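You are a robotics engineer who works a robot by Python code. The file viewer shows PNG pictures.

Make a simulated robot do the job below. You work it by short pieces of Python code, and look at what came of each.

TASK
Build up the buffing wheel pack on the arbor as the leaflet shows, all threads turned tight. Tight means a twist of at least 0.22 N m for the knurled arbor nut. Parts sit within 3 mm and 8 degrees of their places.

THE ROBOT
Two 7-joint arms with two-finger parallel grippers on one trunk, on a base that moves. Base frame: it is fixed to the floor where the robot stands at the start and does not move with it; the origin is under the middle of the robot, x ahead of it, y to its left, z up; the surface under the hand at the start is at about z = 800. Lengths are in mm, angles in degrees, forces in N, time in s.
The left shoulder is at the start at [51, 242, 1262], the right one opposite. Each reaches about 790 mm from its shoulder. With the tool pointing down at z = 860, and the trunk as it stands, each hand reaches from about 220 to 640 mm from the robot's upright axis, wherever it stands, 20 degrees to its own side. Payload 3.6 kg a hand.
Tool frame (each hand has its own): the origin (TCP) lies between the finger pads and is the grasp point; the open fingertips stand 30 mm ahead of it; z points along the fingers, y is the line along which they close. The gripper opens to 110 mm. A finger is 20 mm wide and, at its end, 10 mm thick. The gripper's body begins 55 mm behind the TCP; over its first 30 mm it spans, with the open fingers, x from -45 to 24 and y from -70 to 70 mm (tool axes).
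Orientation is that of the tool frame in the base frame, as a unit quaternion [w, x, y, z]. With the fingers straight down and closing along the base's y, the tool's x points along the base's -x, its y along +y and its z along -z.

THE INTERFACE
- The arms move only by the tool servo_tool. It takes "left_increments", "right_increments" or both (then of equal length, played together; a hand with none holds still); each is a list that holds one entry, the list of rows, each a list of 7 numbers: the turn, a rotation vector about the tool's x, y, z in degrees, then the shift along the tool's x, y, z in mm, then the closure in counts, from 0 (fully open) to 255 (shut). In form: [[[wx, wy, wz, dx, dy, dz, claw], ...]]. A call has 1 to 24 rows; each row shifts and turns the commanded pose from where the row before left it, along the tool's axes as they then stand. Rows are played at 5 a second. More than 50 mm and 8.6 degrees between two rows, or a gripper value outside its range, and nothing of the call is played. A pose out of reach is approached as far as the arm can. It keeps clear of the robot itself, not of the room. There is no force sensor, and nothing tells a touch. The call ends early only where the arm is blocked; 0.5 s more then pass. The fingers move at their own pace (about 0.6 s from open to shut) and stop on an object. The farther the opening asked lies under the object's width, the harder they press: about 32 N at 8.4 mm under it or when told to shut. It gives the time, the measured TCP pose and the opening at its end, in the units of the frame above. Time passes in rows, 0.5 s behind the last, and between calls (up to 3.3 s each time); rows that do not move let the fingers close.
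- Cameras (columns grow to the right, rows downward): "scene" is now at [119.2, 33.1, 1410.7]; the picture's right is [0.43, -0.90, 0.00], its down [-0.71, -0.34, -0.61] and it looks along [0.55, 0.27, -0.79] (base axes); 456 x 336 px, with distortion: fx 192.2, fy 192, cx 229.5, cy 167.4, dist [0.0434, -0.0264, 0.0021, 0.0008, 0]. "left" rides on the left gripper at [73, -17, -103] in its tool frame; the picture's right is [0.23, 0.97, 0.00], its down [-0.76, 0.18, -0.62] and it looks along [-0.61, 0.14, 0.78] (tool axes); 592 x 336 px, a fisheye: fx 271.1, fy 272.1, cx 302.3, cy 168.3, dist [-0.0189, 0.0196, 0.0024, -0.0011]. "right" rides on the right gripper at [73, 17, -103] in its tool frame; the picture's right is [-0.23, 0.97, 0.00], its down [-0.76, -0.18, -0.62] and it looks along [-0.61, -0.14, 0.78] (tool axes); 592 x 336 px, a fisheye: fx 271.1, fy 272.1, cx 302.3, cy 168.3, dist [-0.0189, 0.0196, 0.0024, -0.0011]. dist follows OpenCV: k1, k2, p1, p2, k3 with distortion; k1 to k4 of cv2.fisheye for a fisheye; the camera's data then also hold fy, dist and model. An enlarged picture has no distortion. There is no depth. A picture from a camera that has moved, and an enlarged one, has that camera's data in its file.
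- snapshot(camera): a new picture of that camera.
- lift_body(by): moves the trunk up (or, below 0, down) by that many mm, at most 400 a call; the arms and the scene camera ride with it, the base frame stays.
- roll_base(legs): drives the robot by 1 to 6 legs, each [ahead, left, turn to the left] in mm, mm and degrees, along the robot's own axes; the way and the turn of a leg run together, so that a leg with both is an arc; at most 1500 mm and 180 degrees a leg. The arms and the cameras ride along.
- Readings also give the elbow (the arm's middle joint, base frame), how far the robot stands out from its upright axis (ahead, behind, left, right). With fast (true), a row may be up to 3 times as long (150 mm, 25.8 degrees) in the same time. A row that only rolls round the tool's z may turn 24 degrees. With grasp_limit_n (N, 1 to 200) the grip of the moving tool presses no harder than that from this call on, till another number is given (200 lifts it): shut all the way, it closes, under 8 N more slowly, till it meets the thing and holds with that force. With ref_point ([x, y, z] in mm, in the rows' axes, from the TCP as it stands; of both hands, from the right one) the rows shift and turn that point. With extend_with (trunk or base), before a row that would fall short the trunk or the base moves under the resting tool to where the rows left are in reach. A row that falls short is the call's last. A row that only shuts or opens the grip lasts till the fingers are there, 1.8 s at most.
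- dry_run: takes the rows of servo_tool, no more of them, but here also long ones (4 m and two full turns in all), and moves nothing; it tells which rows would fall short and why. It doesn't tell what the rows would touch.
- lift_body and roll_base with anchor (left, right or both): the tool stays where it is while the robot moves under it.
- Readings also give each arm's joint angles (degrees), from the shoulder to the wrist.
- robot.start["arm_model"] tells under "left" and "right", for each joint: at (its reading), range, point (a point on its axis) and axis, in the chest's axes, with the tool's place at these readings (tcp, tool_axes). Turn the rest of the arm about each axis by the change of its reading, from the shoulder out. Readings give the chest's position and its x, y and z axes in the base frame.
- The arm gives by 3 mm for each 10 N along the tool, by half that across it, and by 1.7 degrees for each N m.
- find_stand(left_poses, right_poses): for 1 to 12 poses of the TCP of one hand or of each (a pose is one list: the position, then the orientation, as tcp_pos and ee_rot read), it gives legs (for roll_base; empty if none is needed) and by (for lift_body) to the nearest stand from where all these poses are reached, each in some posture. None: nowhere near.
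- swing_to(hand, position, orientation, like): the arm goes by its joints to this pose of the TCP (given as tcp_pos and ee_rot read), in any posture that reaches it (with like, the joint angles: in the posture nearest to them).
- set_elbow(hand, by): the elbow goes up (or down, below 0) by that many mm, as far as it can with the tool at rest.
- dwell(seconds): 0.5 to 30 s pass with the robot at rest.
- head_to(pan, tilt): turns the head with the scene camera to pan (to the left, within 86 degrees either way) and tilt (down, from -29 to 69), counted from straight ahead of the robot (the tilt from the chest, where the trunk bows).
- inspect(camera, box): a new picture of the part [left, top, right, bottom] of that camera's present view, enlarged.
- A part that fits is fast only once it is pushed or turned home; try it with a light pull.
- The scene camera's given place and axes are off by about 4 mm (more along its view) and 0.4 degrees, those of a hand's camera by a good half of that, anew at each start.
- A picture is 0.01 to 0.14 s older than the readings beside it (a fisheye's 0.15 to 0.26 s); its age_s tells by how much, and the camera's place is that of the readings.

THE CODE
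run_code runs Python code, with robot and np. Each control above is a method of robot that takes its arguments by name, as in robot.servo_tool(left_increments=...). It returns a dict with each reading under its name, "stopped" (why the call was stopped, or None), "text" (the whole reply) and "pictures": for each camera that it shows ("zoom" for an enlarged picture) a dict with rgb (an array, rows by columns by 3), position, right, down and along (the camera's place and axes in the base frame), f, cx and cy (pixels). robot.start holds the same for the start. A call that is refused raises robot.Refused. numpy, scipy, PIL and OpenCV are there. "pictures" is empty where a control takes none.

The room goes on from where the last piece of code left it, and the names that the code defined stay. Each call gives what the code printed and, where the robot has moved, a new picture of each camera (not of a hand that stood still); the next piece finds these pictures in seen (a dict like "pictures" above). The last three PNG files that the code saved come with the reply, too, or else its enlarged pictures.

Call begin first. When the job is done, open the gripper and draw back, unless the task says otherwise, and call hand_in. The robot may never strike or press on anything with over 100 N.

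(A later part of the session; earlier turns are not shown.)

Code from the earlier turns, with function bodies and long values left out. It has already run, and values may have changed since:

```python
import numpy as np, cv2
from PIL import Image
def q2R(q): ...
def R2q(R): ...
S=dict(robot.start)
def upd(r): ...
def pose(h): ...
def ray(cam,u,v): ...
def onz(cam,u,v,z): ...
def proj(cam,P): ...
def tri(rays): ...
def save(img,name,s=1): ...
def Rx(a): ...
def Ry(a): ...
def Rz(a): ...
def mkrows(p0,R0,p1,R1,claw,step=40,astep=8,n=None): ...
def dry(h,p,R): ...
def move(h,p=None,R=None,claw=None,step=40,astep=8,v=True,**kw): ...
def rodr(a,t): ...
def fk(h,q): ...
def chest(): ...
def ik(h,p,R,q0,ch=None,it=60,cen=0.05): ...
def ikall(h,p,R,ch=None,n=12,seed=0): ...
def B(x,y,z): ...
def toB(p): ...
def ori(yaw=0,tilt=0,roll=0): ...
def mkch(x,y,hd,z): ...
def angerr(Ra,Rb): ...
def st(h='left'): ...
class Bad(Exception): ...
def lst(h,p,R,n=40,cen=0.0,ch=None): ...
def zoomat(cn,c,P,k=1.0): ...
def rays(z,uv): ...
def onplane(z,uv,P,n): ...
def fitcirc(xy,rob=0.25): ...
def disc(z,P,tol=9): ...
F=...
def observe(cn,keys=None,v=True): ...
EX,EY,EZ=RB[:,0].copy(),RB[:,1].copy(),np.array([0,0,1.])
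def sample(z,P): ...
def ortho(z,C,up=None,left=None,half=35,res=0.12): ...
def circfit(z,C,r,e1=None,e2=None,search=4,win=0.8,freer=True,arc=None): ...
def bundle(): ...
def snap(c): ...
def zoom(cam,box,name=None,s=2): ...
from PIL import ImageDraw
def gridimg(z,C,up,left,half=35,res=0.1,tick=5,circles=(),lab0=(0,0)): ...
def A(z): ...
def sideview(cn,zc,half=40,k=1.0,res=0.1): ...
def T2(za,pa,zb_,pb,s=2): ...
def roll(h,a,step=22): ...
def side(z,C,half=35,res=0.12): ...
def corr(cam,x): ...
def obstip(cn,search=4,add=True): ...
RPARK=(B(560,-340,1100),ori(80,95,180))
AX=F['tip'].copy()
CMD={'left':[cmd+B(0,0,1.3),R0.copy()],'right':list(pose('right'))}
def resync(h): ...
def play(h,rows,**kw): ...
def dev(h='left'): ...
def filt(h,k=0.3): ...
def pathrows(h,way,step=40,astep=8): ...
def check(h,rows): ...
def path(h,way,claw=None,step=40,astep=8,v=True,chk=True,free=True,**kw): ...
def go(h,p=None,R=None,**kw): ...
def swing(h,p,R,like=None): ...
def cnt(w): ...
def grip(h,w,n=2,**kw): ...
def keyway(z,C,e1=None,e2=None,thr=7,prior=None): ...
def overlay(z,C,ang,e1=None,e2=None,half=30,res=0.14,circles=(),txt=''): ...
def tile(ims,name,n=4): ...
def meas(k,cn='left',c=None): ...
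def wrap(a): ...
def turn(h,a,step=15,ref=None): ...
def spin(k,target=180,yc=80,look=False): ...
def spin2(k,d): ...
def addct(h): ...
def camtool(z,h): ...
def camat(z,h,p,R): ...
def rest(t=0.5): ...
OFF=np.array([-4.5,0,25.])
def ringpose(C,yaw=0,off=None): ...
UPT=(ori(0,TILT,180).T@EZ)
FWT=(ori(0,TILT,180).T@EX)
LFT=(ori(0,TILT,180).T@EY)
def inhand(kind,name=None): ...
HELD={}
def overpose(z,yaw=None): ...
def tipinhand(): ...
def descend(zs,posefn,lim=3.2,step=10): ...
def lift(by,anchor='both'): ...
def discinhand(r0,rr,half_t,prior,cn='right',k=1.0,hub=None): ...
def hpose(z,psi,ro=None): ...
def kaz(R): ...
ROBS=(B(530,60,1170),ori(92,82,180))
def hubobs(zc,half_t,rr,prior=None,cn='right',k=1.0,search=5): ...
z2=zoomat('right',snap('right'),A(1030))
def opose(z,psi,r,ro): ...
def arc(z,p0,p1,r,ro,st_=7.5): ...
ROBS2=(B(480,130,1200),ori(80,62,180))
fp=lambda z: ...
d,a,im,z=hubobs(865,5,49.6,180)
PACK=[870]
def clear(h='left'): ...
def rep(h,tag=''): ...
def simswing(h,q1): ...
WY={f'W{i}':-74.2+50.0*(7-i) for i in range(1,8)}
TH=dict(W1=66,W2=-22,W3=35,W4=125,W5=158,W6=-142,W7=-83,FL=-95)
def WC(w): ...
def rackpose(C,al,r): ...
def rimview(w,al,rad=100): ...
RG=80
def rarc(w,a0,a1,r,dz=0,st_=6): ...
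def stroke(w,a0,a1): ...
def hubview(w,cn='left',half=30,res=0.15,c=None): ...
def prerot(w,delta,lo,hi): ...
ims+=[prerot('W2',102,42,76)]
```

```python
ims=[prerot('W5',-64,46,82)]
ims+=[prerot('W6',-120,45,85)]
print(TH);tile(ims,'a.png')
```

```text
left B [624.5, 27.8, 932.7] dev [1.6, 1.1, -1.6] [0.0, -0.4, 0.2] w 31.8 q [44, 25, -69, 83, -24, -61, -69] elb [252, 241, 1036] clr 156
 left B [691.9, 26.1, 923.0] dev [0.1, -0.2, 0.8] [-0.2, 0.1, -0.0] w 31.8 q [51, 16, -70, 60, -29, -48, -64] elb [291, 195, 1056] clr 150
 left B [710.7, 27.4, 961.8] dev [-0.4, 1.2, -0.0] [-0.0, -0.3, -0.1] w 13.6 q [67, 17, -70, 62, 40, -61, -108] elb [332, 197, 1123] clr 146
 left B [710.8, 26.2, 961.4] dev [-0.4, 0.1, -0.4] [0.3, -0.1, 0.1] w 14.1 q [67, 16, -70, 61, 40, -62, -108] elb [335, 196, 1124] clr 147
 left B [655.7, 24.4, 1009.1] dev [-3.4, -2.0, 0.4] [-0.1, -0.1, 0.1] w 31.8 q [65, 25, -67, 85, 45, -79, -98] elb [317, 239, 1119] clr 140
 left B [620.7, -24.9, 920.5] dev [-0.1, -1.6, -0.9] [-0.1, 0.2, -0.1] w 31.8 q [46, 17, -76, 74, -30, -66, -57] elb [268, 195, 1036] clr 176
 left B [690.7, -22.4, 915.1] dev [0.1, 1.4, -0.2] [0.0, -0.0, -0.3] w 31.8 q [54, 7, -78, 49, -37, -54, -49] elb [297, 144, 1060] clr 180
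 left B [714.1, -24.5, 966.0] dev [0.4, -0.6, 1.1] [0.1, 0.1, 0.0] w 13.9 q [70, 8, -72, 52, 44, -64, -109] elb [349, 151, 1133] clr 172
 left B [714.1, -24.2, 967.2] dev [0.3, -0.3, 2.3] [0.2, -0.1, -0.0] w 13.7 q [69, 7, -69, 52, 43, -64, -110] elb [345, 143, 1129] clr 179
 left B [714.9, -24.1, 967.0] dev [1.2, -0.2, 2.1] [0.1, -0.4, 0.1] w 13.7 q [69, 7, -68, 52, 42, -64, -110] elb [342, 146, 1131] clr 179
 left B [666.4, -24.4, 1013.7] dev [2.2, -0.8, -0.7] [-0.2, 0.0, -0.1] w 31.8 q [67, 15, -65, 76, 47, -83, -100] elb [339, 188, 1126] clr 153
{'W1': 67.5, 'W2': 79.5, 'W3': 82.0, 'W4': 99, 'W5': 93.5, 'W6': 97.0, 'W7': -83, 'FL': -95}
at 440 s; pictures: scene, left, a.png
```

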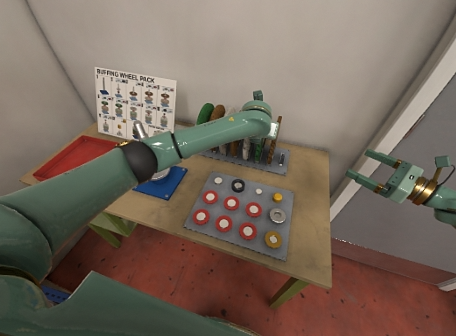

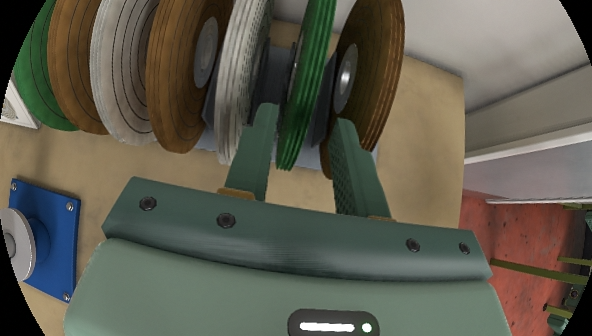

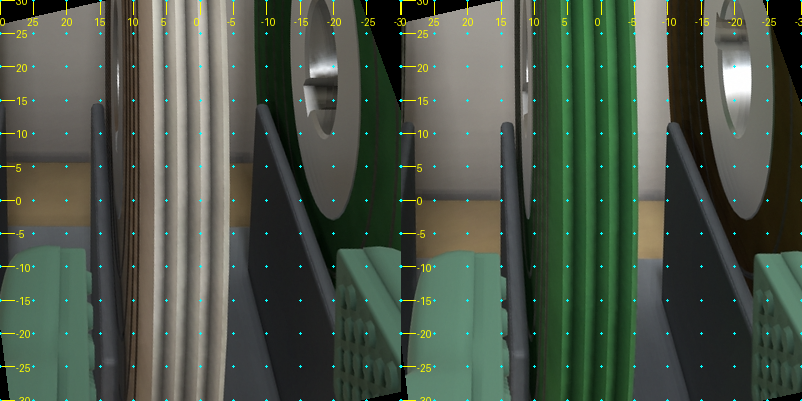

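```python
im0=prerot('W7',160,45,85)
def pickwheel(w,al):
    go('left',*rackpose(WC(w),al,150),claw=cnt(32))
    if clear()<25: raise Bad('clear')
    go('left',*rackpose(WC(w),al,RG+1),step=20)
    if clear()<10: raise Bad('clear')
    wd=grip('left',0,3);print('width',wd)
    if not 11<wd<16: raise Bad(f'width {wd}')
    p,R=CMD['left']
    go('left',p+B(0,0,15),R,step=6,free=False)
    go('left',p+B(-10,0,75),R,step=20,free=False)
    go('left',p+B(-60,0,215),R,step=30,free=False)
pickwheel('W7',60)
RP3=(B(680,-400,1130),ori(78,105,180))
go('right',*RP3);rest()
ct,phi,im,z=discinhand(81,36,7,17,k=1.0)
z2=zoomat('right',snap('right'),CMD['left'][0]+CMD['left'][1]@[0,0,60],2.2)
tile([im,z2['rgb']],'a.png')
```

```text
left B [664.9, -74.6, 1015.3] dev [1.0, -1.0, 0.9] [-0.1, -0.0, -0.0] w 31.8 q [68, 8, -66, 70, 45, -85, -97] elb [344, 147, 1127] clr 177
 left B [713.8, -73.4, 965.8] dev [0.3, 0.5, 0.9] [-0.0, 0.1, -0.0] w 31.8 q [70, -1, -70, 43, 40, -63, -109] elb [347, 100, 1140] clr 213
 left B [689.5, -73.4, 916.6] dev [-0.8, 0.3, 1.3] [0.0, -0.5, -0.0] w 13.6 q [56, -2, -83, 38, -36, -55, -45] elb [302, 93, 1068] clr 221
 left B [689.8, -72.7, 916.1] dev [-0.5, 1.0, 0.8] [0.1, 0.3, 0.1] w 13.9 q [56, -2, -82, 40, -34, -55, -47] elb [306, 93, 1063] clr 220
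 left B [690.6, -74.0, 913.4] dev [0.3, -0.2, -1.9] [0.2, 0.1, 0.1] w 13.9 q [56, -2, -82, 39, -35, -55, -47] elb [303, 92, 1063] clr 221
 left B [689.8, -72.5, 913.6] dev [-0.5, 1.2, -1.7] [0.1, 0.2, 0.1] w 13.7 q [55, -2, -79, 39, -37, -54, -48] elb [303, 93, 1060] clr 220
 left B [620.5, -75.1, 920.5] dev [-0.1, -1.8, -0.9] [0.3, 0.0, 0.1] w 31.8 q [47, 9, -77, 68, -30, -69, -58] elb [273, 152, 1034] clr 201
 left B [638.5, -74.5, 982.8] dev [-1.6, -1.0, -0.5] [0.0, 0.1, 0.1] w 31.8 q [54, 10, -65, 80, 17, -79, -90] elb [304, 163, 1067] clr 191
 left B [699.0, -73.1, 950.1] dev [-0.9, 0.7, 1.3] [-0.2, -0.0, 0.2] w 31.8 q [61, 3, -68, 55, 12, -59, -93] elb [325, 124, 1092] clr 202
width 13.8
 left B [699.5, -73.7, 963.8] dev [-0.0, -0.1, -0.4] [0.0, 0.3, 0.2] w 13.8 q [61, 4, -67, 58, 14, -62, -94] elb [327, 126, 1096] clr 200
 left B [689.3, -71.4, 1021.9] dev [-0.3, 2.2, -2.3] [0.0, 0.3, 0.2] w 13.8 q [63, 7, -63, 70, 22, -74, -97] elb [332, 145, 1105] clr 183
 left B [638.8, -73.8, 1160.7] dev [-0.8, -0.3, -3.5] [-0.0, 0.2, 0.3] w 13.8 q [67, 8, -53, 92, 40, -105, -95] elb [341, 152, 1130] clr 176
right hand would fall short: row 3, 4 (row 3: the arm is stretched; short by 12.0 mm and 2.0 degrees; the last pose is in reach with the trunk moved by -100.0 mm; with extend_with the robot looks for a place from which the rows are in reach)
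Traceback (most recent call last):
  File "code71", line 16, in <module>
    go('right',*RP3);rest()
    ~~^^^^^^^^^^^^^^
  File "code41", line 46, in go
    def go(h,p=None,R=None,**kw): return path(h,[(p,R)],**kw)
                                         ~~~~^^^^^^^^^^^^^^^^
  File "code41", line 40, in path
    if chk: check(h,rows)
            ~~~~~^^^^^^^^
  File "code41", line 34, in check
    if 'every row is in reach' not in t: print(t); raise Bad('dry')
                                                   ^^^^^^^^^^^^^^^^
Bad: dry
at 470 s; pictures: scene, left, 1004_zoom.png
```

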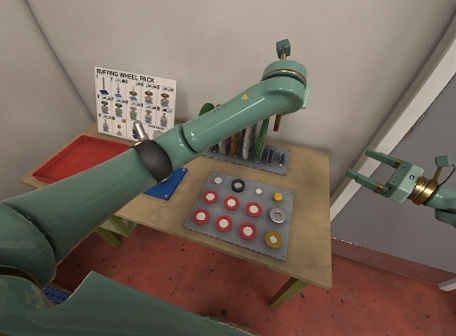

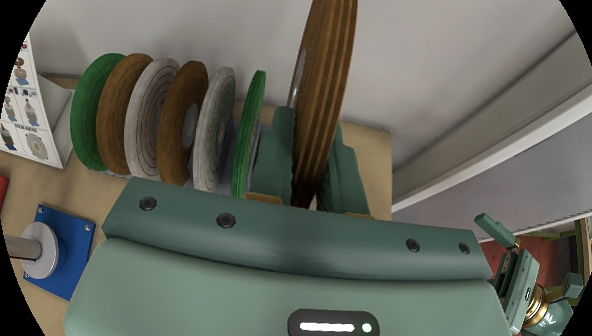

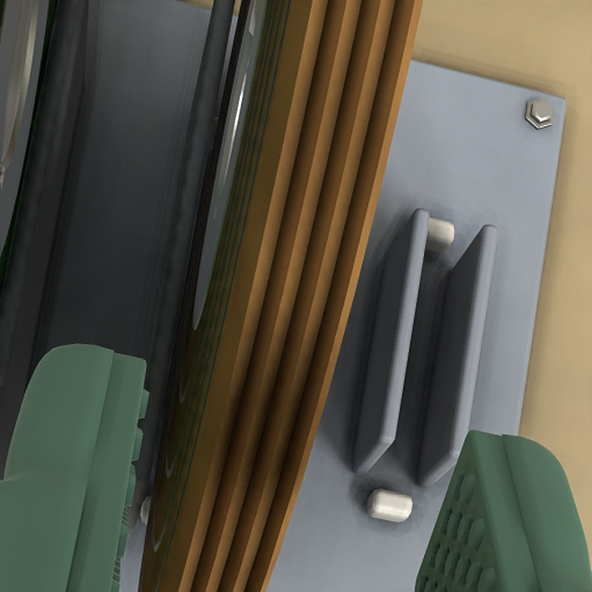

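```python
RP3=(B(610,-370,1130),ori(70,108,180))
go('right',*RP3);rest()
ct,phi,im,z=discinhand(81,36,7,17,k=1.0)
z2=zoomat('right',snap('right'),CMD['left'][0]+CMD['left'][1]@[0,0,60],2.2)
tile([im,z2['rgb']],'a.png')
```

```text
right B [609.6, -369.5, 1131.0] dev [-0.4, 0.5, 1.0] [0.1, -0.0, 0.1] w 110.1 q [55, 42, -47, 57, -32, 80, -127] elb [260, -543, 1117] clr 748
centre in tool [-4.11  7.   79.31] r 35.22 0.77 phi 17.2 0.97
at 472 s; pictures: scene, right, a.png
```

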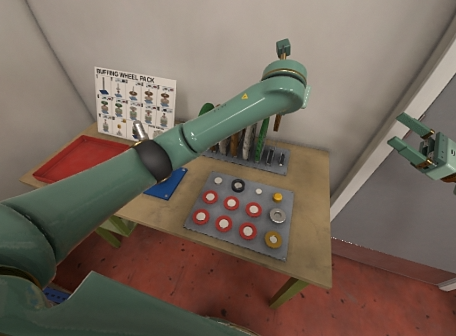

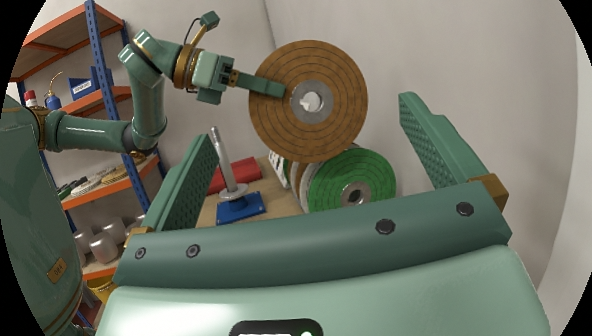

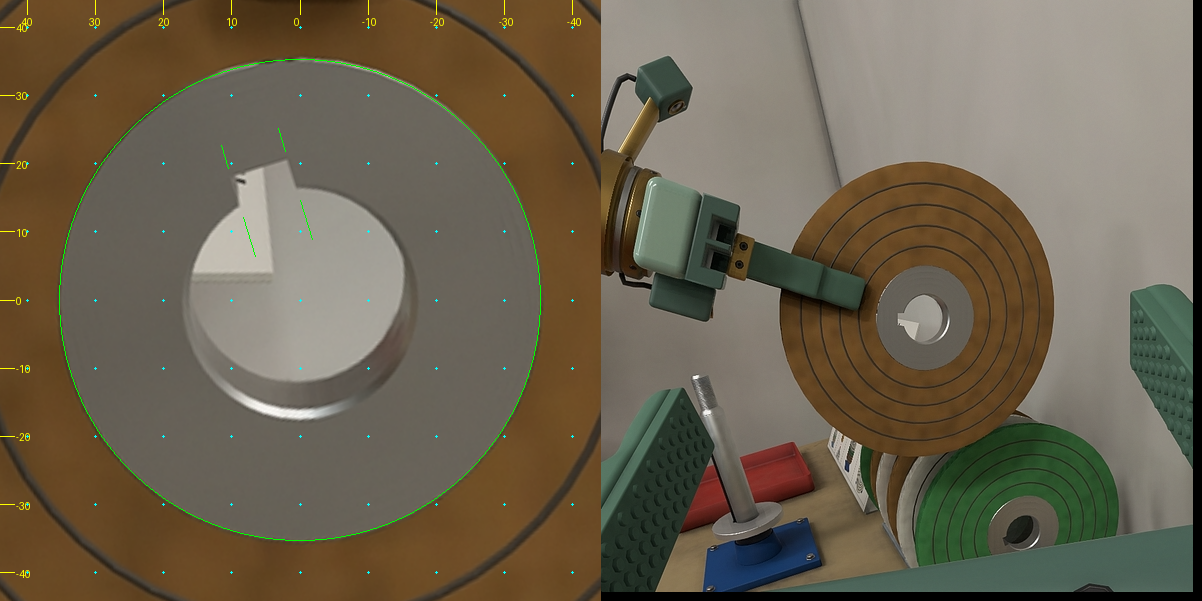

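```python
DH=dict(c=np.array([-0.5,0,81.]),phi=phi,d=np.zeros(3),ro=90)
def carry():
    go('left',B(570,60,1200),ori(0,60,180),free=False)
    roll('left',-90)
    psi=-DH['phi']
    path('left',[(B(500,250,1190),ori(-20,78,90)),hpose(1150,-30)],free=False)
    path('left',[hpose(1130,psi),hpose(1105,psi)],step=25,free=False)
    return psi
psi=carry()
path('right',[RPARK,ROBS,ROBS2]);rest();print(dev())
d,a,im,z=hubobs(1103,7,35.5,180)
tile([im,z['rgb']],'a.png')
```

```text
left B [570.1, 60.8, 1200.4] dev [0.1, 0.8, 0.4] [-0.1, 0.5, -0.3] w 13.8 q [60, 28, -39, 119, 59, -119, -94] elb [308, 262, 1113] clr 142
 left B [443.8, 371.6, 1149.1] dev [1.2, 2.8, -0.9] [-0.1, 0.0, 0.0] w 13.8 q [8, 29, 48, 105, 124, -87, -116] elb [92, 304, 998] clr 212
 left B [437.3, 355.7, 1104.6] dev [2.1, 3.4, -0.4] [-0.2, 0.1, 0.0] w 13.8 q [5, 14, 50, 115, 106, -79, -119] elb [76, 233, 961] clr 202
 right B [479.9, 131.2, 1199.7] dev [-0.1, 1.2, -0.3] [-0.3, 0.2, 0.0] w 110.1 q [115, -5, -110, 78, -52, 16, -23] elb [352, -298, 1352] clr 355
(array([ 0.79,  2.07, -1.4 ]), array([-0.15,  0.1 ,  0.01]))
face centre rel axis [-0.11  3.45  0.  ] r 35.82 0.78 key az 179.5 0.87
at 483 s; pictures: scene, right, left, a.png
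```

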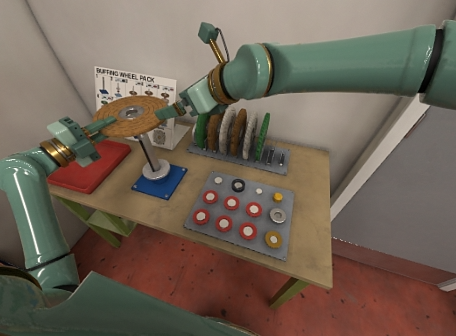

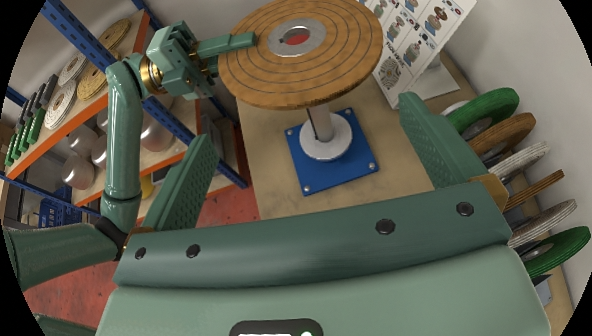

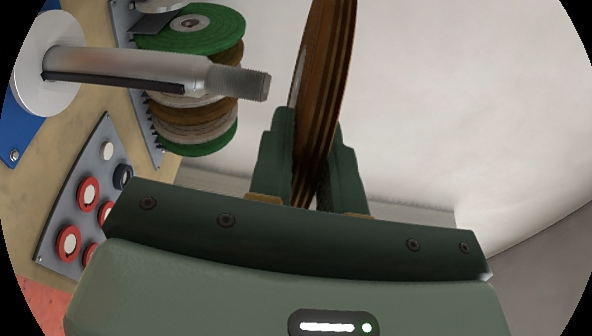

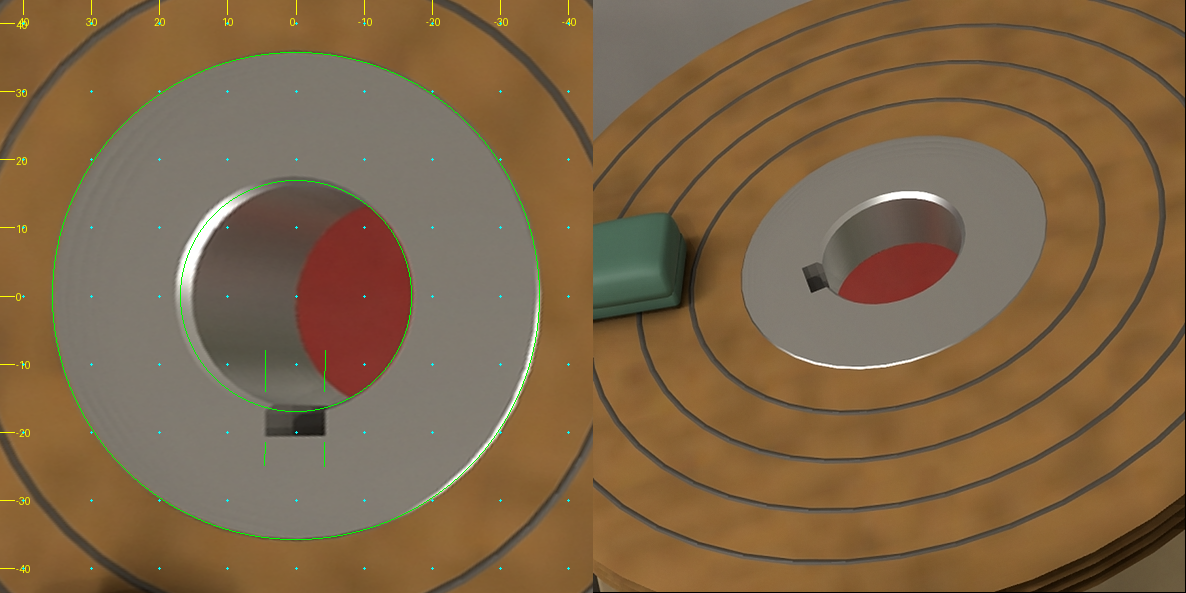

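```python
CMD['left'][0]=CMD['left'][0]+B(0.8,2.3,0)
fp=lambda z:hpose(z,psi)
go('left',*fp(1073),step=12,free=False);rest()
def hubtip(zc):
    d,a,im,z=hubobs(zc,7,35.5,180)
    t=circfit(z,AX,9.5,search=4);e=toB(d[0]-t[0]);print('tip',toB(t[0]-AX),round(t[1],2),round(t[2],2),'hub-tip',e)
    return e,a,im,z
e,a,im,z=hubtip(1072)
zl=zoomat('left',snap('left'),A(1060),1.3)
tile([im,z['rgb'],zl['rgb']],'a.png')
```

```text
left B [433.1, 350.6, 1072.9] dev [-2.1, -1.6, -0.1] [-0.2, 0.1, 0.0] w 13.8 q [4, 11, 50, 112, 108, -79, -125] elb [71, 212, 956] clr 203
face centre rel axis [-1.74 -1.5   0.  ] r 35.69 0.78 key az 179.3 0.89
tip [ 0.8  -0.04  0.  ] 9.47 0.92 hub-tip [-2.54 -1.46 -0.04]
at 485 s; pictures: scene, left, a.png
```

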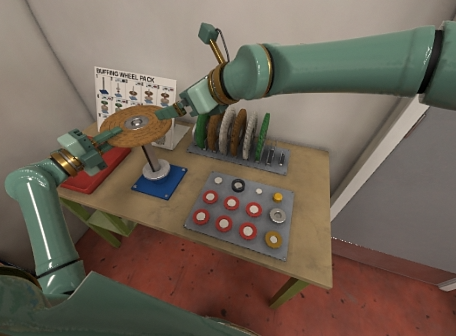

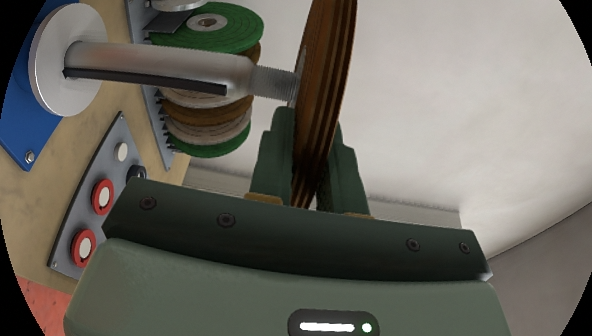

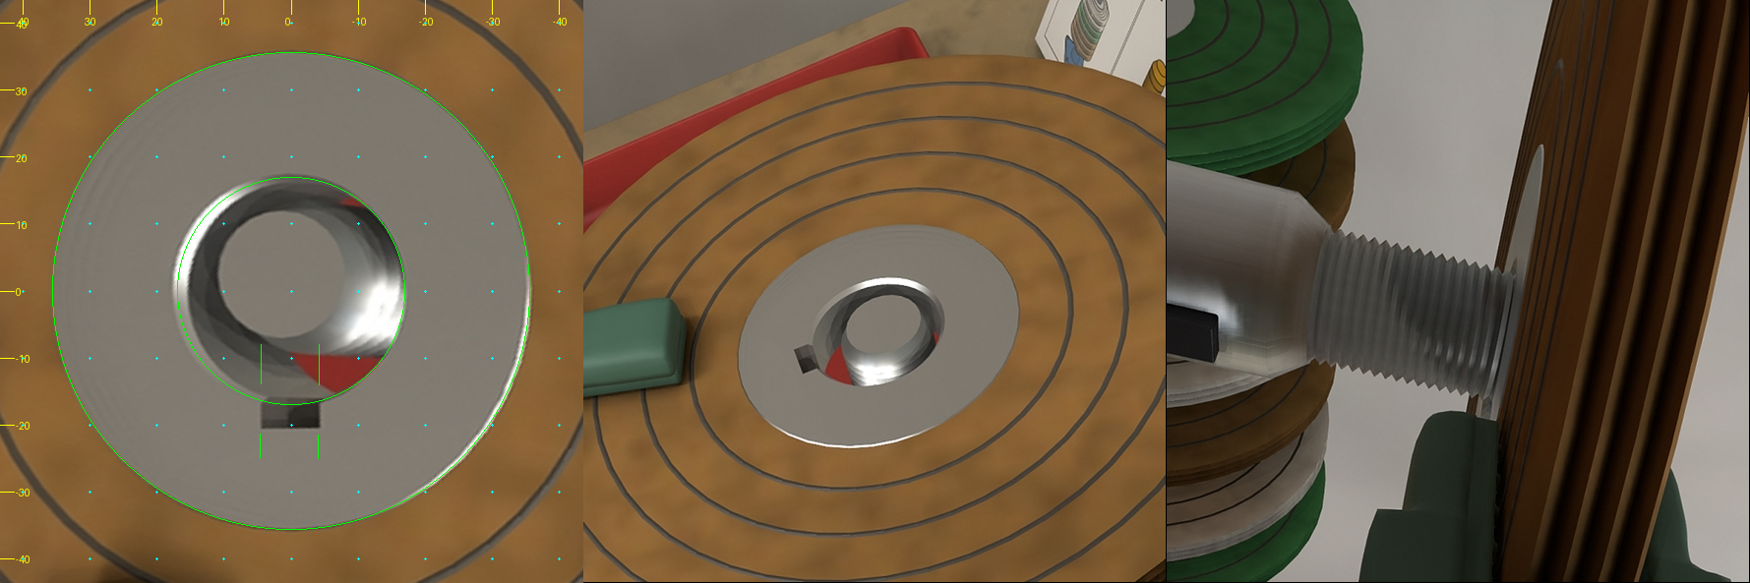

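```python
CMD['left'][0]=CMD['left'][0]-B(1.6,1.6,0)
psi+=0.5
go('left',*fp(1050),step=10,free=False);rest()
d,a,im,z=hubobs(1050,7,35.5,180)
ok=descend([1040,1035,1031,1028,1025,1022,1018,1012],fp,lim=2.4,step=4)
z2=zoomat('right',snap('right'),A(1020));tile([im,z2['rgb']],'a.png')
```

```text
left B [436.4, 351.0, 1049.1] dev [1.4, -0.6, -0.9] [0.1, -0.1, -0.1] w 13.8 q [4, 8, 50, 110, 108, -79, -130] elb [72, 202, 957] clr 200
face centre rel axis [-0.12 -1.96  0.  ] r 35.41 0.68 key az 180.9 0.92
1040 [1.0, 1.1, -1.5] [0.1, -0.1, -0.1] [4, 8, 51, 108, 109, -80, -132]
1035 [1.9, -0.5, -1.5] [0.1, -0.1, -0.1] [4, 7, 51, 107, 109, -80, -133]
1031 [1.1, -0.6, -0.8] [-0.1, -0.2, 0.1] [4, 7, 51, 107, 109, -80, -134]
1028 [2.1, 0.6, -0.7] [0.0, -0.3, 0.0] [4, 7, 51, 106, 109, -80, -135]
1025 [1.2, -0.7, -1.4] [-0.0, -0.1, 0.0] [4, 7, 51, 106, 110, -80, -135]
1022 [1.4, 0.1, -1.6] [0.1, 0.1, 0.1] [4, 6, 51, 106, 109, -80, -136]
1018 [2.1, 1.9, -1.7] [0.1, 0.2, 0.1] [4, 6, 51, 105, 110, -80, -137]
1012 [1.4, 0.9, -1.1] [0.1, 0.1, 0.4] [4, 6, 52, 104, 110, -80, -138]
at 492 s; pictures: scene, left, a.png
```

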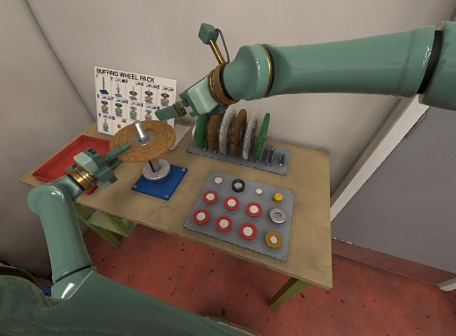

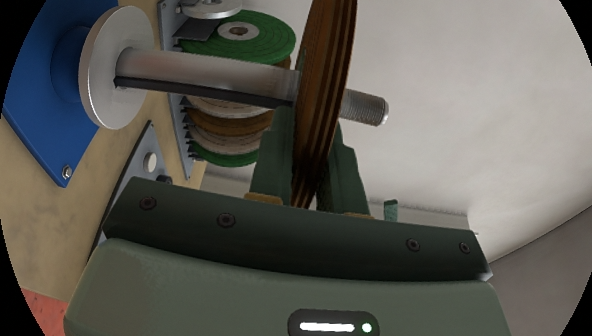

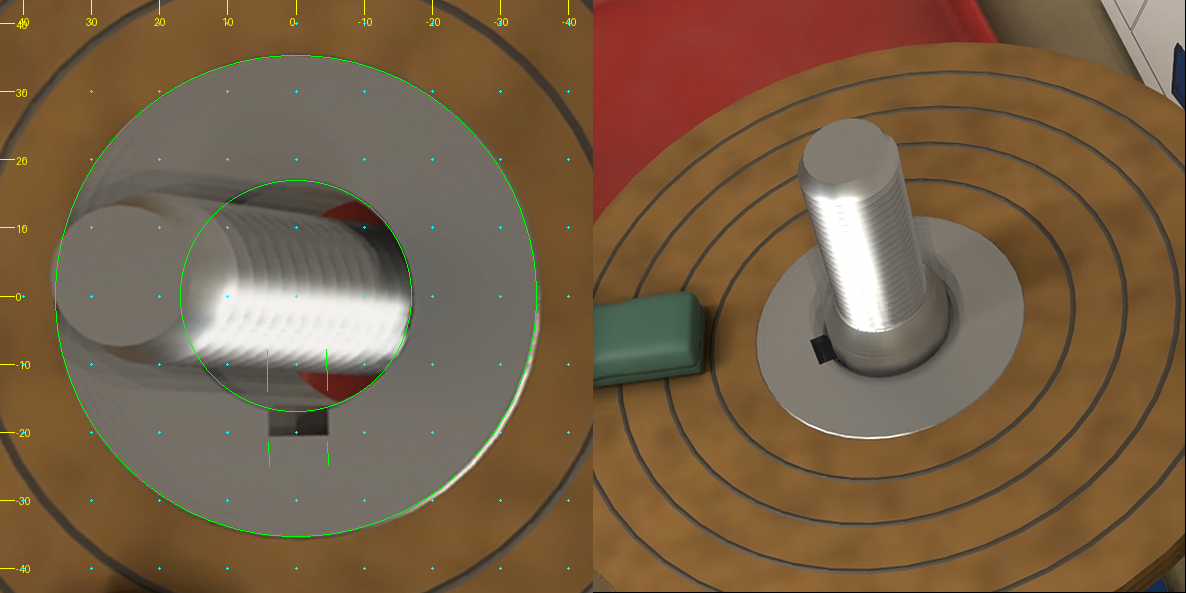

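```python
check('left',pathrows('left',[fp(888)]))
ok=descend([995,975,955,935,915,900,890],fp,lim=2.4,step=10)
if ok:
    grip('left',19,2)
    go('left',*opose(890,psi,90,90),free=False,v=False,step=5)
    for w in (28,37,46): grip('left',w,1)
    go('left',*opose(890,psi,145,90),step=14);rest()
    a,_=sideview('left',865,60,1.6,0.2);tile([a],'a.png')
```

```text
995 [1.7, 0.1, -0.1] [0.1, -0.0, 0.5] [4, 5, 52, 102, 111, -80, -141]
975 [1.0, -1.3, -0.3] [0.1, -0.0, 0.5] [4, 4, 52, 98, 112, -81, -145]
955 [1.1, -0.5, 0.3] [0.1, -0.0, 0.5] [6, 3, 53, 94, 113, -82, -149]
935 [0.7, 0.7, -1.8] [0.0, -0.1, 0.3] [6, 3, 54, 90, 114, -83, -153]
915 [1.9, 1.1, -1.4] [0.0, -0.1, 0.3] [7, 3, 54, 86, 115, -84, -157]
900 [1.0, 0.3, -0.5] [-0.2, 0.1, 0.4] [7, 3, 55, 82, 116, -84, -160]
890 [1.4, 0.8, 0.5] [-0.2, -0.2, 0.5] [8, 3, 55, 80, 116, -85, -162]
 left B [372.8, 369.9, 888.4] dev [-0.8, 0.4, -1.6] [-0.1, 0.3, -0.0] w 45.7 q [0, 4, 58, 83, 125, -90, -160] elb [48, 180, 952] clr 188
at 503 s; pictures: scene, left, a.png
```

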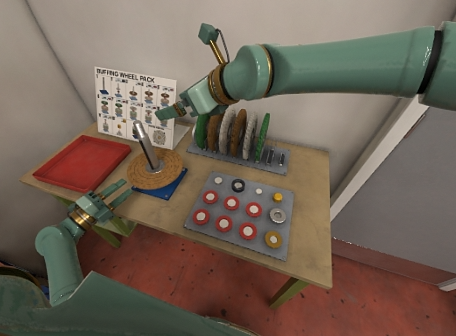

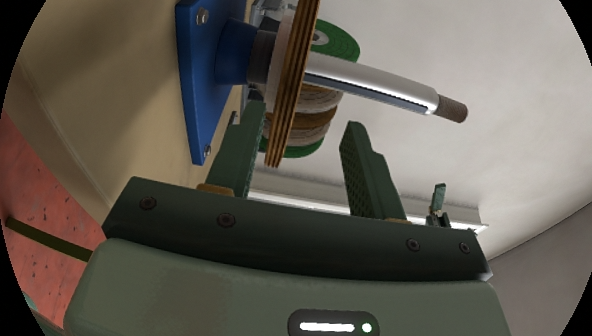

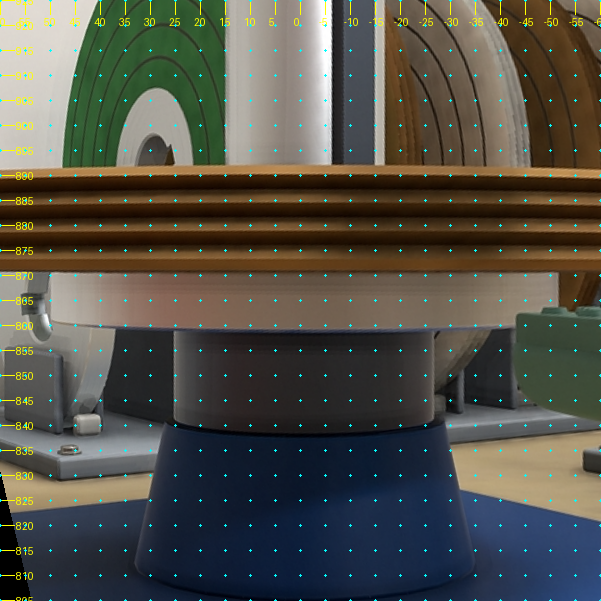

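```python
PACK[0]=885
def rpark(): path('right',[ROBS,RPARK,RP3],v=False)
rpark()
go('left',*opose(1150,psi,145,90))
go('left',B(500,250,1190),ori(-20,78,90))
go('left',B(570,60,1200),ori(0,60,90))
roll('left',90);rep('left')
```

```text
left B [374.7, 368.9, 1150.2] dev [1.2, -0.6, 0.2] [-0.0, 0.4, -0.1] w 45.7 q [-6, 21, 59, 123, 115, -78, -110] elb [23, 268, 977] clr 275
 left B [501.8, 250.2, 1188.4] dev [1.8, 0.2, -1.6] [0.3, -0.3, 0.3] w 45.7 q [15, 32, 23, 127, 81, -78, -78] elb [134, 308, 1007] clr 174
 left B [571.9, 61.3, 1197.6] dev [1.9, 1.3, -2.4] [-0.2, -0.1, 0.2] w 45.7 q [48, 8, -20, 119, 45, -124, -25] elb [291, 167, 1050] clr 184
 left B [568.1, 60.0, 1198.3] dev [-2.5, -0.3, -1.0] [0.4, -0.0, -0.3] w 45.7 q [62, 31, -43, 120, 59, -117, -92] elb [308, 276, 1128] clr 142
at 514 s; pictures: scene, right, left
```

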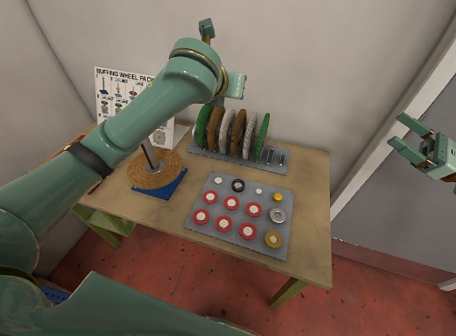

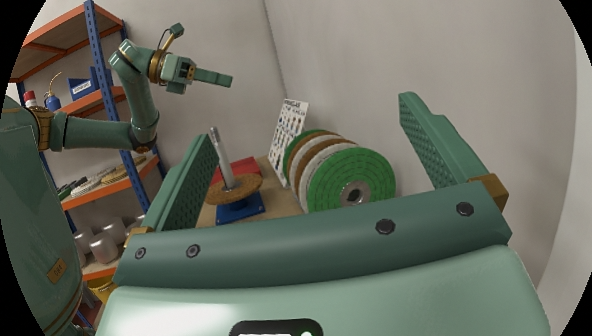

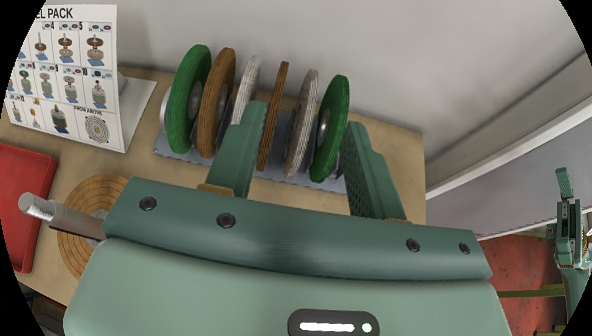

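```python
def inhand(kind,tilts=(0,),v=True):
    r,h,thr={'k':(25.75,9.0,4),'r':(27.7,3.0,10),'w':(WSR,WSH,None)}[kind]
    c=camtool(snap('left'),'left');C0=OFF+UPT*h
    z=camtool(zoomat('left',c,C0,1.3),'left');best=None
    for t in tilts:
        fw=np.cos(np.radians(t))*FWT+np.sin(np.radians(t))*UPT
        d=circfit(z,C0,r,fw,LFT,search=4,win=0.8)
        if d is not None and (best is None or d[2]>best[0][2]+0.02): best=(d,t,fw)
    d,t,fw=best
    a,s=keyway(z,d[0],fw,LFT,thr=thr,prior=180) if thr else (180,0)
    if v: print('inhand rel',np.array([(d[0]-C0)@FWT,(d[0]-C0)@LFT]),'r',round(d[1],2),round(d[2],2),'tilt',t,'key',round(a,1),round(s,2))
    return d[0],a,overlay(z,d[0],a,fw,LFT,half=34,res=0.12,circles=[d[1]]),np.array([(d[0]-C0)@FWT,(d[0]-C0)@LFT]),t,d
WSR,WSH=25,2
def ringpick(k,kind,zc=819.0):
    C=np.array([F[k][0],F[k][1],zc])
    p,R=ringpose(C)
    go('left',p+[0,0,90],R,claw=cnt(74))
    go('left',p+[0,0,30],R,v=False);go('left',p,R,step=15);rest()
    _=inhand(kind);rel=_[3]
    if _[5][2]<0.4 or np.abs(rel).max()>4: tile([_[2]],'a.png');raise Bad('ring fit')
    p=p+B(rel[0],rel[1]-0.8,0)
    if np.hypot(rel[0],rel[1]-0.8)>1.0: go('left',p,R,v=False)
    else: p=CMD['left'][0]
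    w=grip('left',0,3,grasp_limit_n=28);print('width',w,dev())
    go('left',p+[0,0,18],R,step=6,v=False);go('left',p+[0,0,90],R);rest()
    o=inhand(kind,(0,-2,2,-4,4,-7,7,-10,10))
    HELD.update(c=o[0]-UPT*{'k':10,'r':3,'w':WSH}[kind],yaw=180-o[1],d=np.zeros(3),kind=kind,tilt=o[4])
    z2=zoomat('right',snap('right'),C+[0,0,90],0.9)
    return [_[2],o[2]]+([z2['rgb']] if z2 else [])
tile(ringpick('r4','r'),'a.png')
```

```text
left B [466.2, 102.8, 928.2] dev [-0.9, 2.5, 1.2] [0.0, -0.5, 0.0] w 73.7 q [27, 49, -59, 124, 14, -80, -84] elb [159, 350, 1058] clr 199
 left B [466.4, 100.1, 836.7] dev [-0.8, -0.1, -0.3] [-0.1, 0.1, -0.1] w 73.7 q [24, 43, -64, 108, -2, -67, -80] elb [155, 327, 1029] clr 162
inhand rel [1.23 0.54] r 27.65 0.74 tilt 0 key 179.2 0.94
width 54.4 (array([-1.01,  0.54,  1.05]), array([-0.02,  0.12,  0.02]))
 left B [470.4, 100.5, 927.6] dev [2.0, 0.5, 0.6] [0.0, -0.0, -0.4] w 54.4 q [28, 48, -59, 123, 15, -80, -85] elb [163, 346, 1053] clr 197
inhand rel [-1.16  0.39] r 27.73 0.88 tilt 0 key 180.8 0.92
at 523 s; pictures: scene, left, a.png
```

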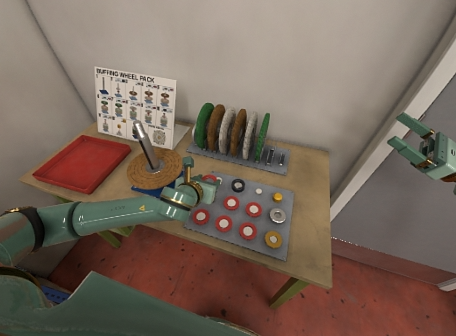

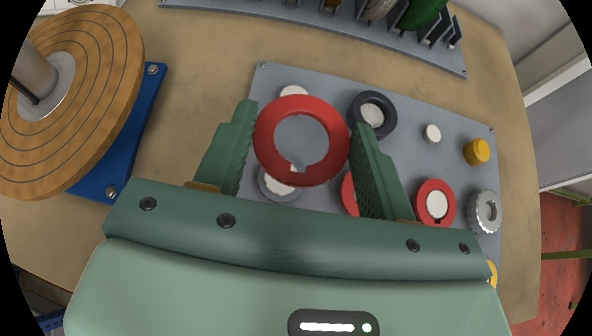

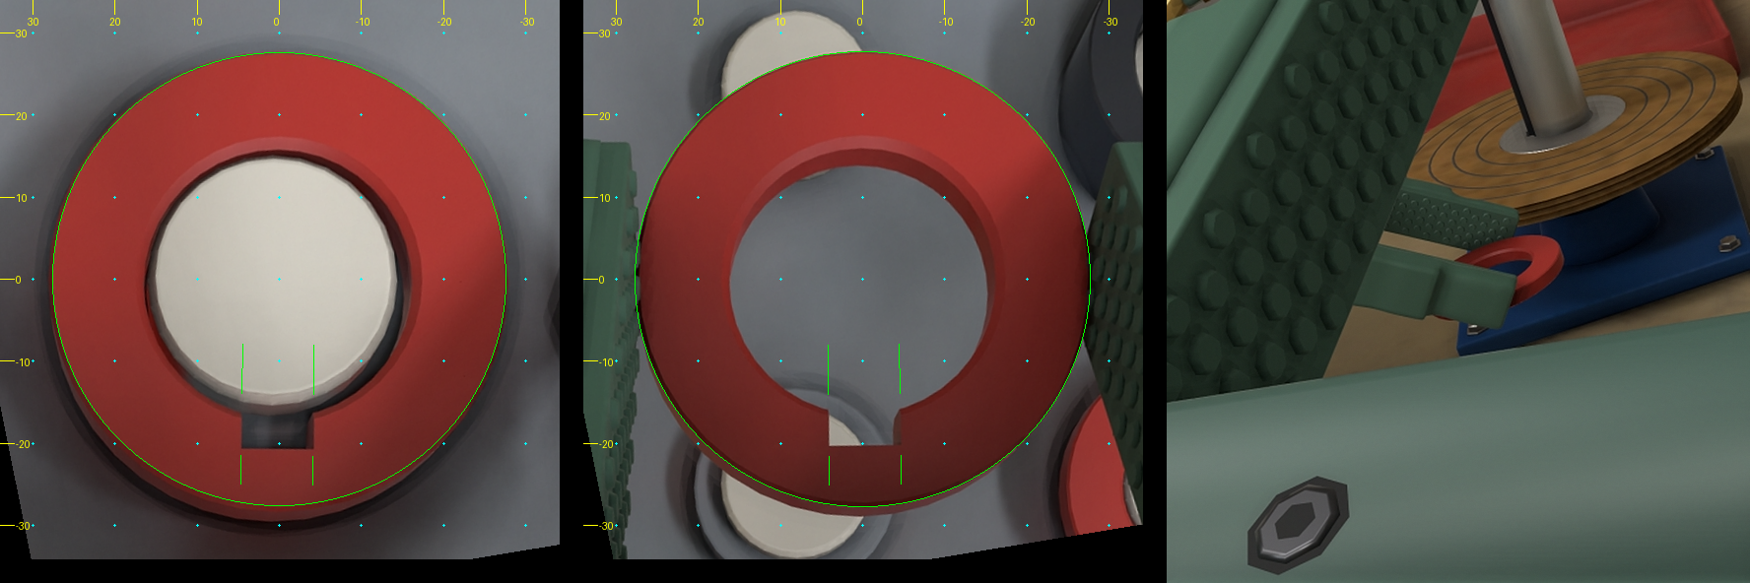

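```python
def ringover(zmeas=1068):
    p,R=CMD['left']
    path('left',[(np.array([p[0],p[1],1145]),R),overpose(1125)],v=False)
    go('left',*overpose(1095),step=20,v=False)
    go('left',*overpose(zmeas),step=12);rest()
    for i in range(3):
        e,d,z=tipinhand()
        if d[2]<0.6: raise Bad('tip fit')
        if np.hypot(e[0],e[1])<0.8: break
        HELD['d']=HELD['d']+0.85*B(e[0],e[1],0)
        path('left',[overpose(zmeas+5),overpose(zmeas)],step=5,v=False,free=False);rest()
    return z['rgb']
a=ringover()
ok=descend([1050,1038,1031,1027,1024,1021,1018,1014],overpose,step=6);rest()
o=inhand('r',(0,-3,3,-6,6,-10,10))
z=zoomat('left',snap('left'),A(1025),1.3);tile([a,o[2],z['rgb']],'a.png')
```

```text
left B [495.7, 326.4, 1085.2] dev [-0.0, -1.3, -0.8] [0.1, 0.1, -0.1] w 54.4 q [14, 94, -24, 121, 48, -39, -110] elb [85, 445, 1271] clr 142
tip rel ring [-0.24  1.71 11.3 ] r 9.46 0.92
tip rel ring [-0.21  0.11 11.04] r 9.37 0.91
1050 [1.0, -0.7, 1.2] [0.1, 0.1, -0.1] [14, 92, -26, 120, 44, -38, -109]
1038 [-0.5, -0.2, 1.4] [0.2, 0.1, -0.1] [13, 90, -26, 119, 42, -38, -108]
1031 [2.1, -1.3, 0.3] [0.1, 0.1, -0.1] [13, 89, -27, 119, 40, -38, -108]
1027 [0.7, -1.1, 0.3] [0.1, 0.1, 0.0] [12, 89, -27, 118, 40, -37, -108]
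1024 [0.3, -0.2, 2.0] [0.1, 0.1, -0.1] [12, 88, -27, 118, 39, -37, -108]
1021 [0.5, -1.9, 2.6] [0.2, 0.1, -0.1] [12, 88, -27, 118, 39, -38, -108]
1018 [0.7, -0.8, 1.0] [0.1, 0.1, 0.0] [12, 88, -27, 118, 38, -37, -108]
1014 [1.1, -1.1, 1.5] [0.1, 0.1, 0.0] [12, 87, -28, 118, 37, -37, -108]
inhand rel [-1.24  0.4 ] r 27.57 0.66 tilt 0 key 180.9 0.77
at 536 s; pictures: scene, left, a.png
```

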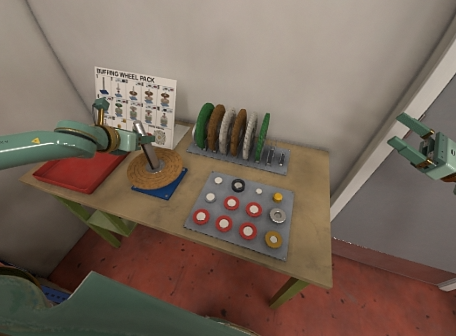

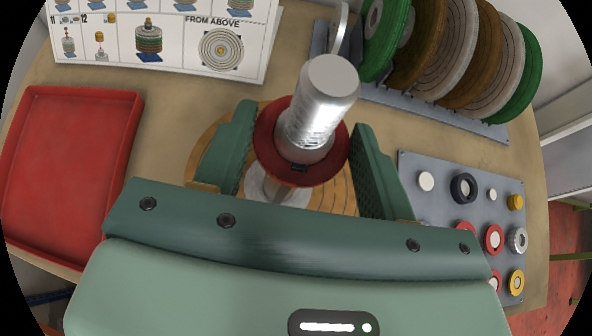

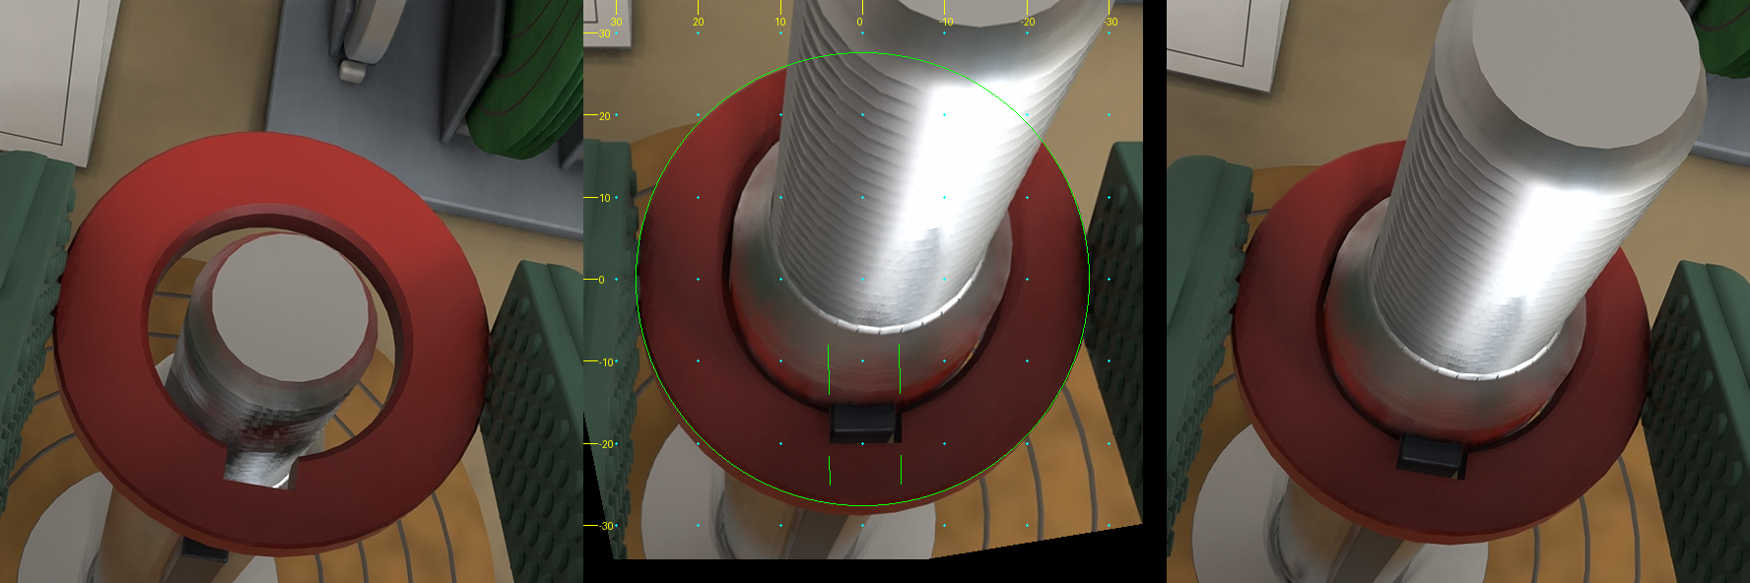

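```python
def ringdown(zend):
    zs=list(np.arange(1000,zend+8,-22.))+[zend+6,zend]
    ok=descend(zs,overpose,lim=3.8,step=11)
    if not ok: raise Bad('resist')
    grip('left',76,3,grasp_limit_n=200)
    p,R=CMD['left']
    path('left',[(p+B(-12,0,14),R),(p+B(-45,0,60),R)],step=20);rest()
def seat(ztop,r,cn='left',k=1.2):
    c=snap(cn);z=zoomat(cn,c,A(ztop),k);d=circfit(z,A(ztop),r,search=5,win=1.0)
    v=A(ztop)-c['position'];h=v.copy();h[2]=0;e=d[0]-A(ztop)
    dz=(e@h/np.linalg.norm(h))*(-v[2])/np.linalg.norm(h)
    print('seat: off',toB(e),'r',round(d[1],2),round(d[2],2),'implied dz',round(dz,1));return z['rgb']
ringdown(PACK[0]+10)
tile([seat(891,27.7),zoomat('right',snap('right'),A(890))['rgb']],'a.png')
```

```text
1000.0 [0.3, -0.2, 0.3] [0.2, 0.2, -0.1] [11, 85, -28, 116, 34, -36, -107]
978.0 [-1.1, -0.4, 0.5] [0.1, 0.2, 0.0] [10, 82, -29, 114, 31, -36, -107]
956.0 [-0.3, -0.2, 1.1] [0.1, 0.2, -0.1] [9, 79, -30, 112, 27, -34, -108]
934.0 [-0.1, -0.8, 2.4] [0.2, 0.0, -0.1] [8, 76, -30, 109, 24, -33, -108]
912.0 [1.0, -0.9, 1.4] [0.1, 0.1, 0.0] [8, 72, -31, 106, 20, -32, -109]
901 [0.6, -0.8, -0.5] [0.1, 0.1, 0.0] [7, 71, -31, 105, 19, -30, -109]
895 [0.1, 0.2, -0.1] [0.2, 0.0, -0.1] [7, 70, -31, 104, 18, -30, -109]
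 left B [453.0, 328.3, 975.4] dev [2.5, -0.9, 2.4] [-0.3, 0.1, 0.1] w 75.7 q [-16, 92, -16, 119, 3, -33, -75] elb [88, 444, 1250] clr 149
seat: off [-0.59  1.96  0.  ] r 27.72 0.7 implied dz -1.9
at 544 s; pictures: scene, left, a.png
```

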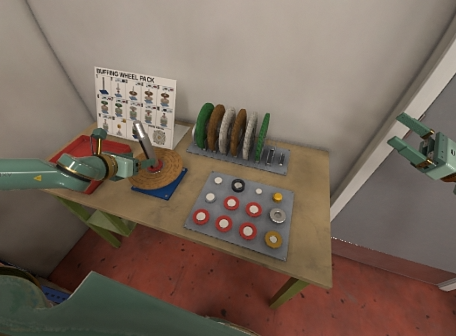

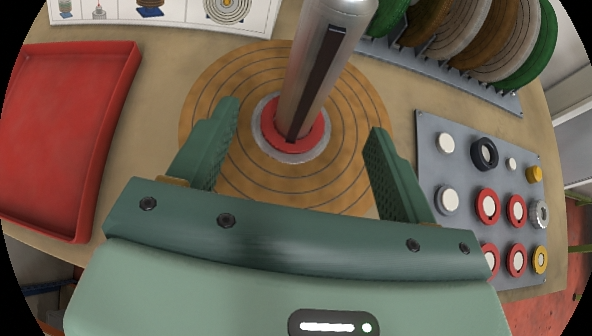

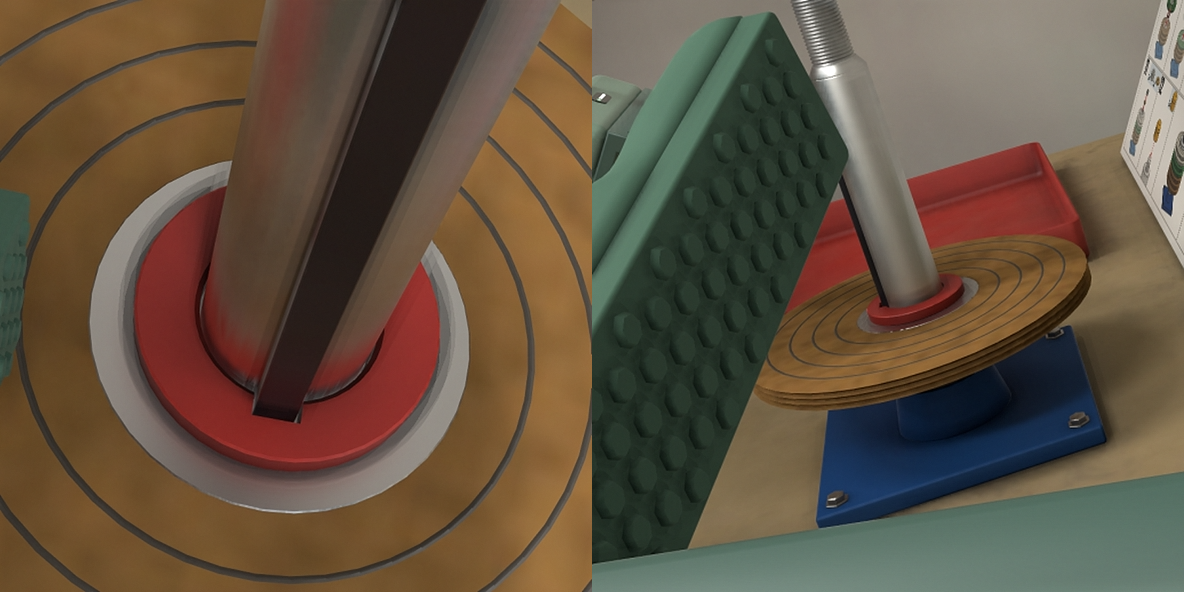

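```python
PACK[0]=891
def home():
    p,R=CMD['left']
    go('left',B(455,328,1170),ori(0,55,180),v=False)
    e=toB(S['left_elbow'])[2]
    if e>1130: upd(robot.set_elbow(hand='left',by=float(1100-e)))
    rep('left')
    go('left',B(570,100,1200),ori(0,55,180))
    q=S['left_joint angles']
    if q[1]>85 or q[5]>0: raise Bad('branch')
home()
pickwheel('W4',78);rest()
ct,phi,im,z=discinhand(81,35.5,7,21,k=1.0)
z2=zoomat('right',snap('right'),CMD['left'][0]+CMD['left'][1]@[0,0,60],2.2)
tile([im,z2['rgb']],'a.png')
```

```text
left B [452.8, 325.8, 1169.7] dev [-1.5, -1.4, -0.9] [0.0, -0.3, -0.0] w 75.7 q [92, 100, -83, 130, 74, -55, -123] elb [33, 445, 1266] clr 230
 left B [568.7, 99.6, 1201.7] dev [-1.3, -0.4, 1.7] [0.2, -0.1, 0.2] w 75.7 q [101, 51, -86, 119, 72, -91, -80] elb [279, 355, 1281] clr 226
 left B [624.0, 75.3, 937.8] dev [-0.1, -1.4, -1.7] [-0.2, -0.3, -0.2] w 31.9 q [63, 34, -98, 87, -10, -69, -48] elb [291, 287, 1110] clr 127
 left B [692.8, 77.0, 926.5] dev [1.2, 0.7, 1.4] [-0.1, -0.3, 0.1] w 31.9 q [66, 25, -99, 65, -15, -54, -46] elb [316, 239, 1111] clr 113
width 14.0
 left B [691.9, 76.2, 939.7] dev [-0.1, -0.3, -0.8] [0.1, 0.4, 0.0] w 14.0 q [68, 27, -98, 69, -11, -55, -50] elb [316, 242, 1120] clr 123
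 left B [682.0, 74.5, 1001.2] dev [-0.0, -1.9, 0.7] [0.1, 0.5, 0.0] w 14.0 q [73, 33, -97, 83, -1, -61, -57] elb [318, 277, 1152] clr 114
 left B [633.1, 74.9, 1140.7] dev [1.1, -1.6, 0.2] [0.1, 0.5, 0.0] w 14.0 q [86, 44, -92, 109, 23, -77, -68] elb [303, 327, 1214] clr 154
centre in tool [-4.57  7.   80.95] r 35.45 0.79 phi 19.0 0.9
at 559 s; pictures: scene, left, a.png
```

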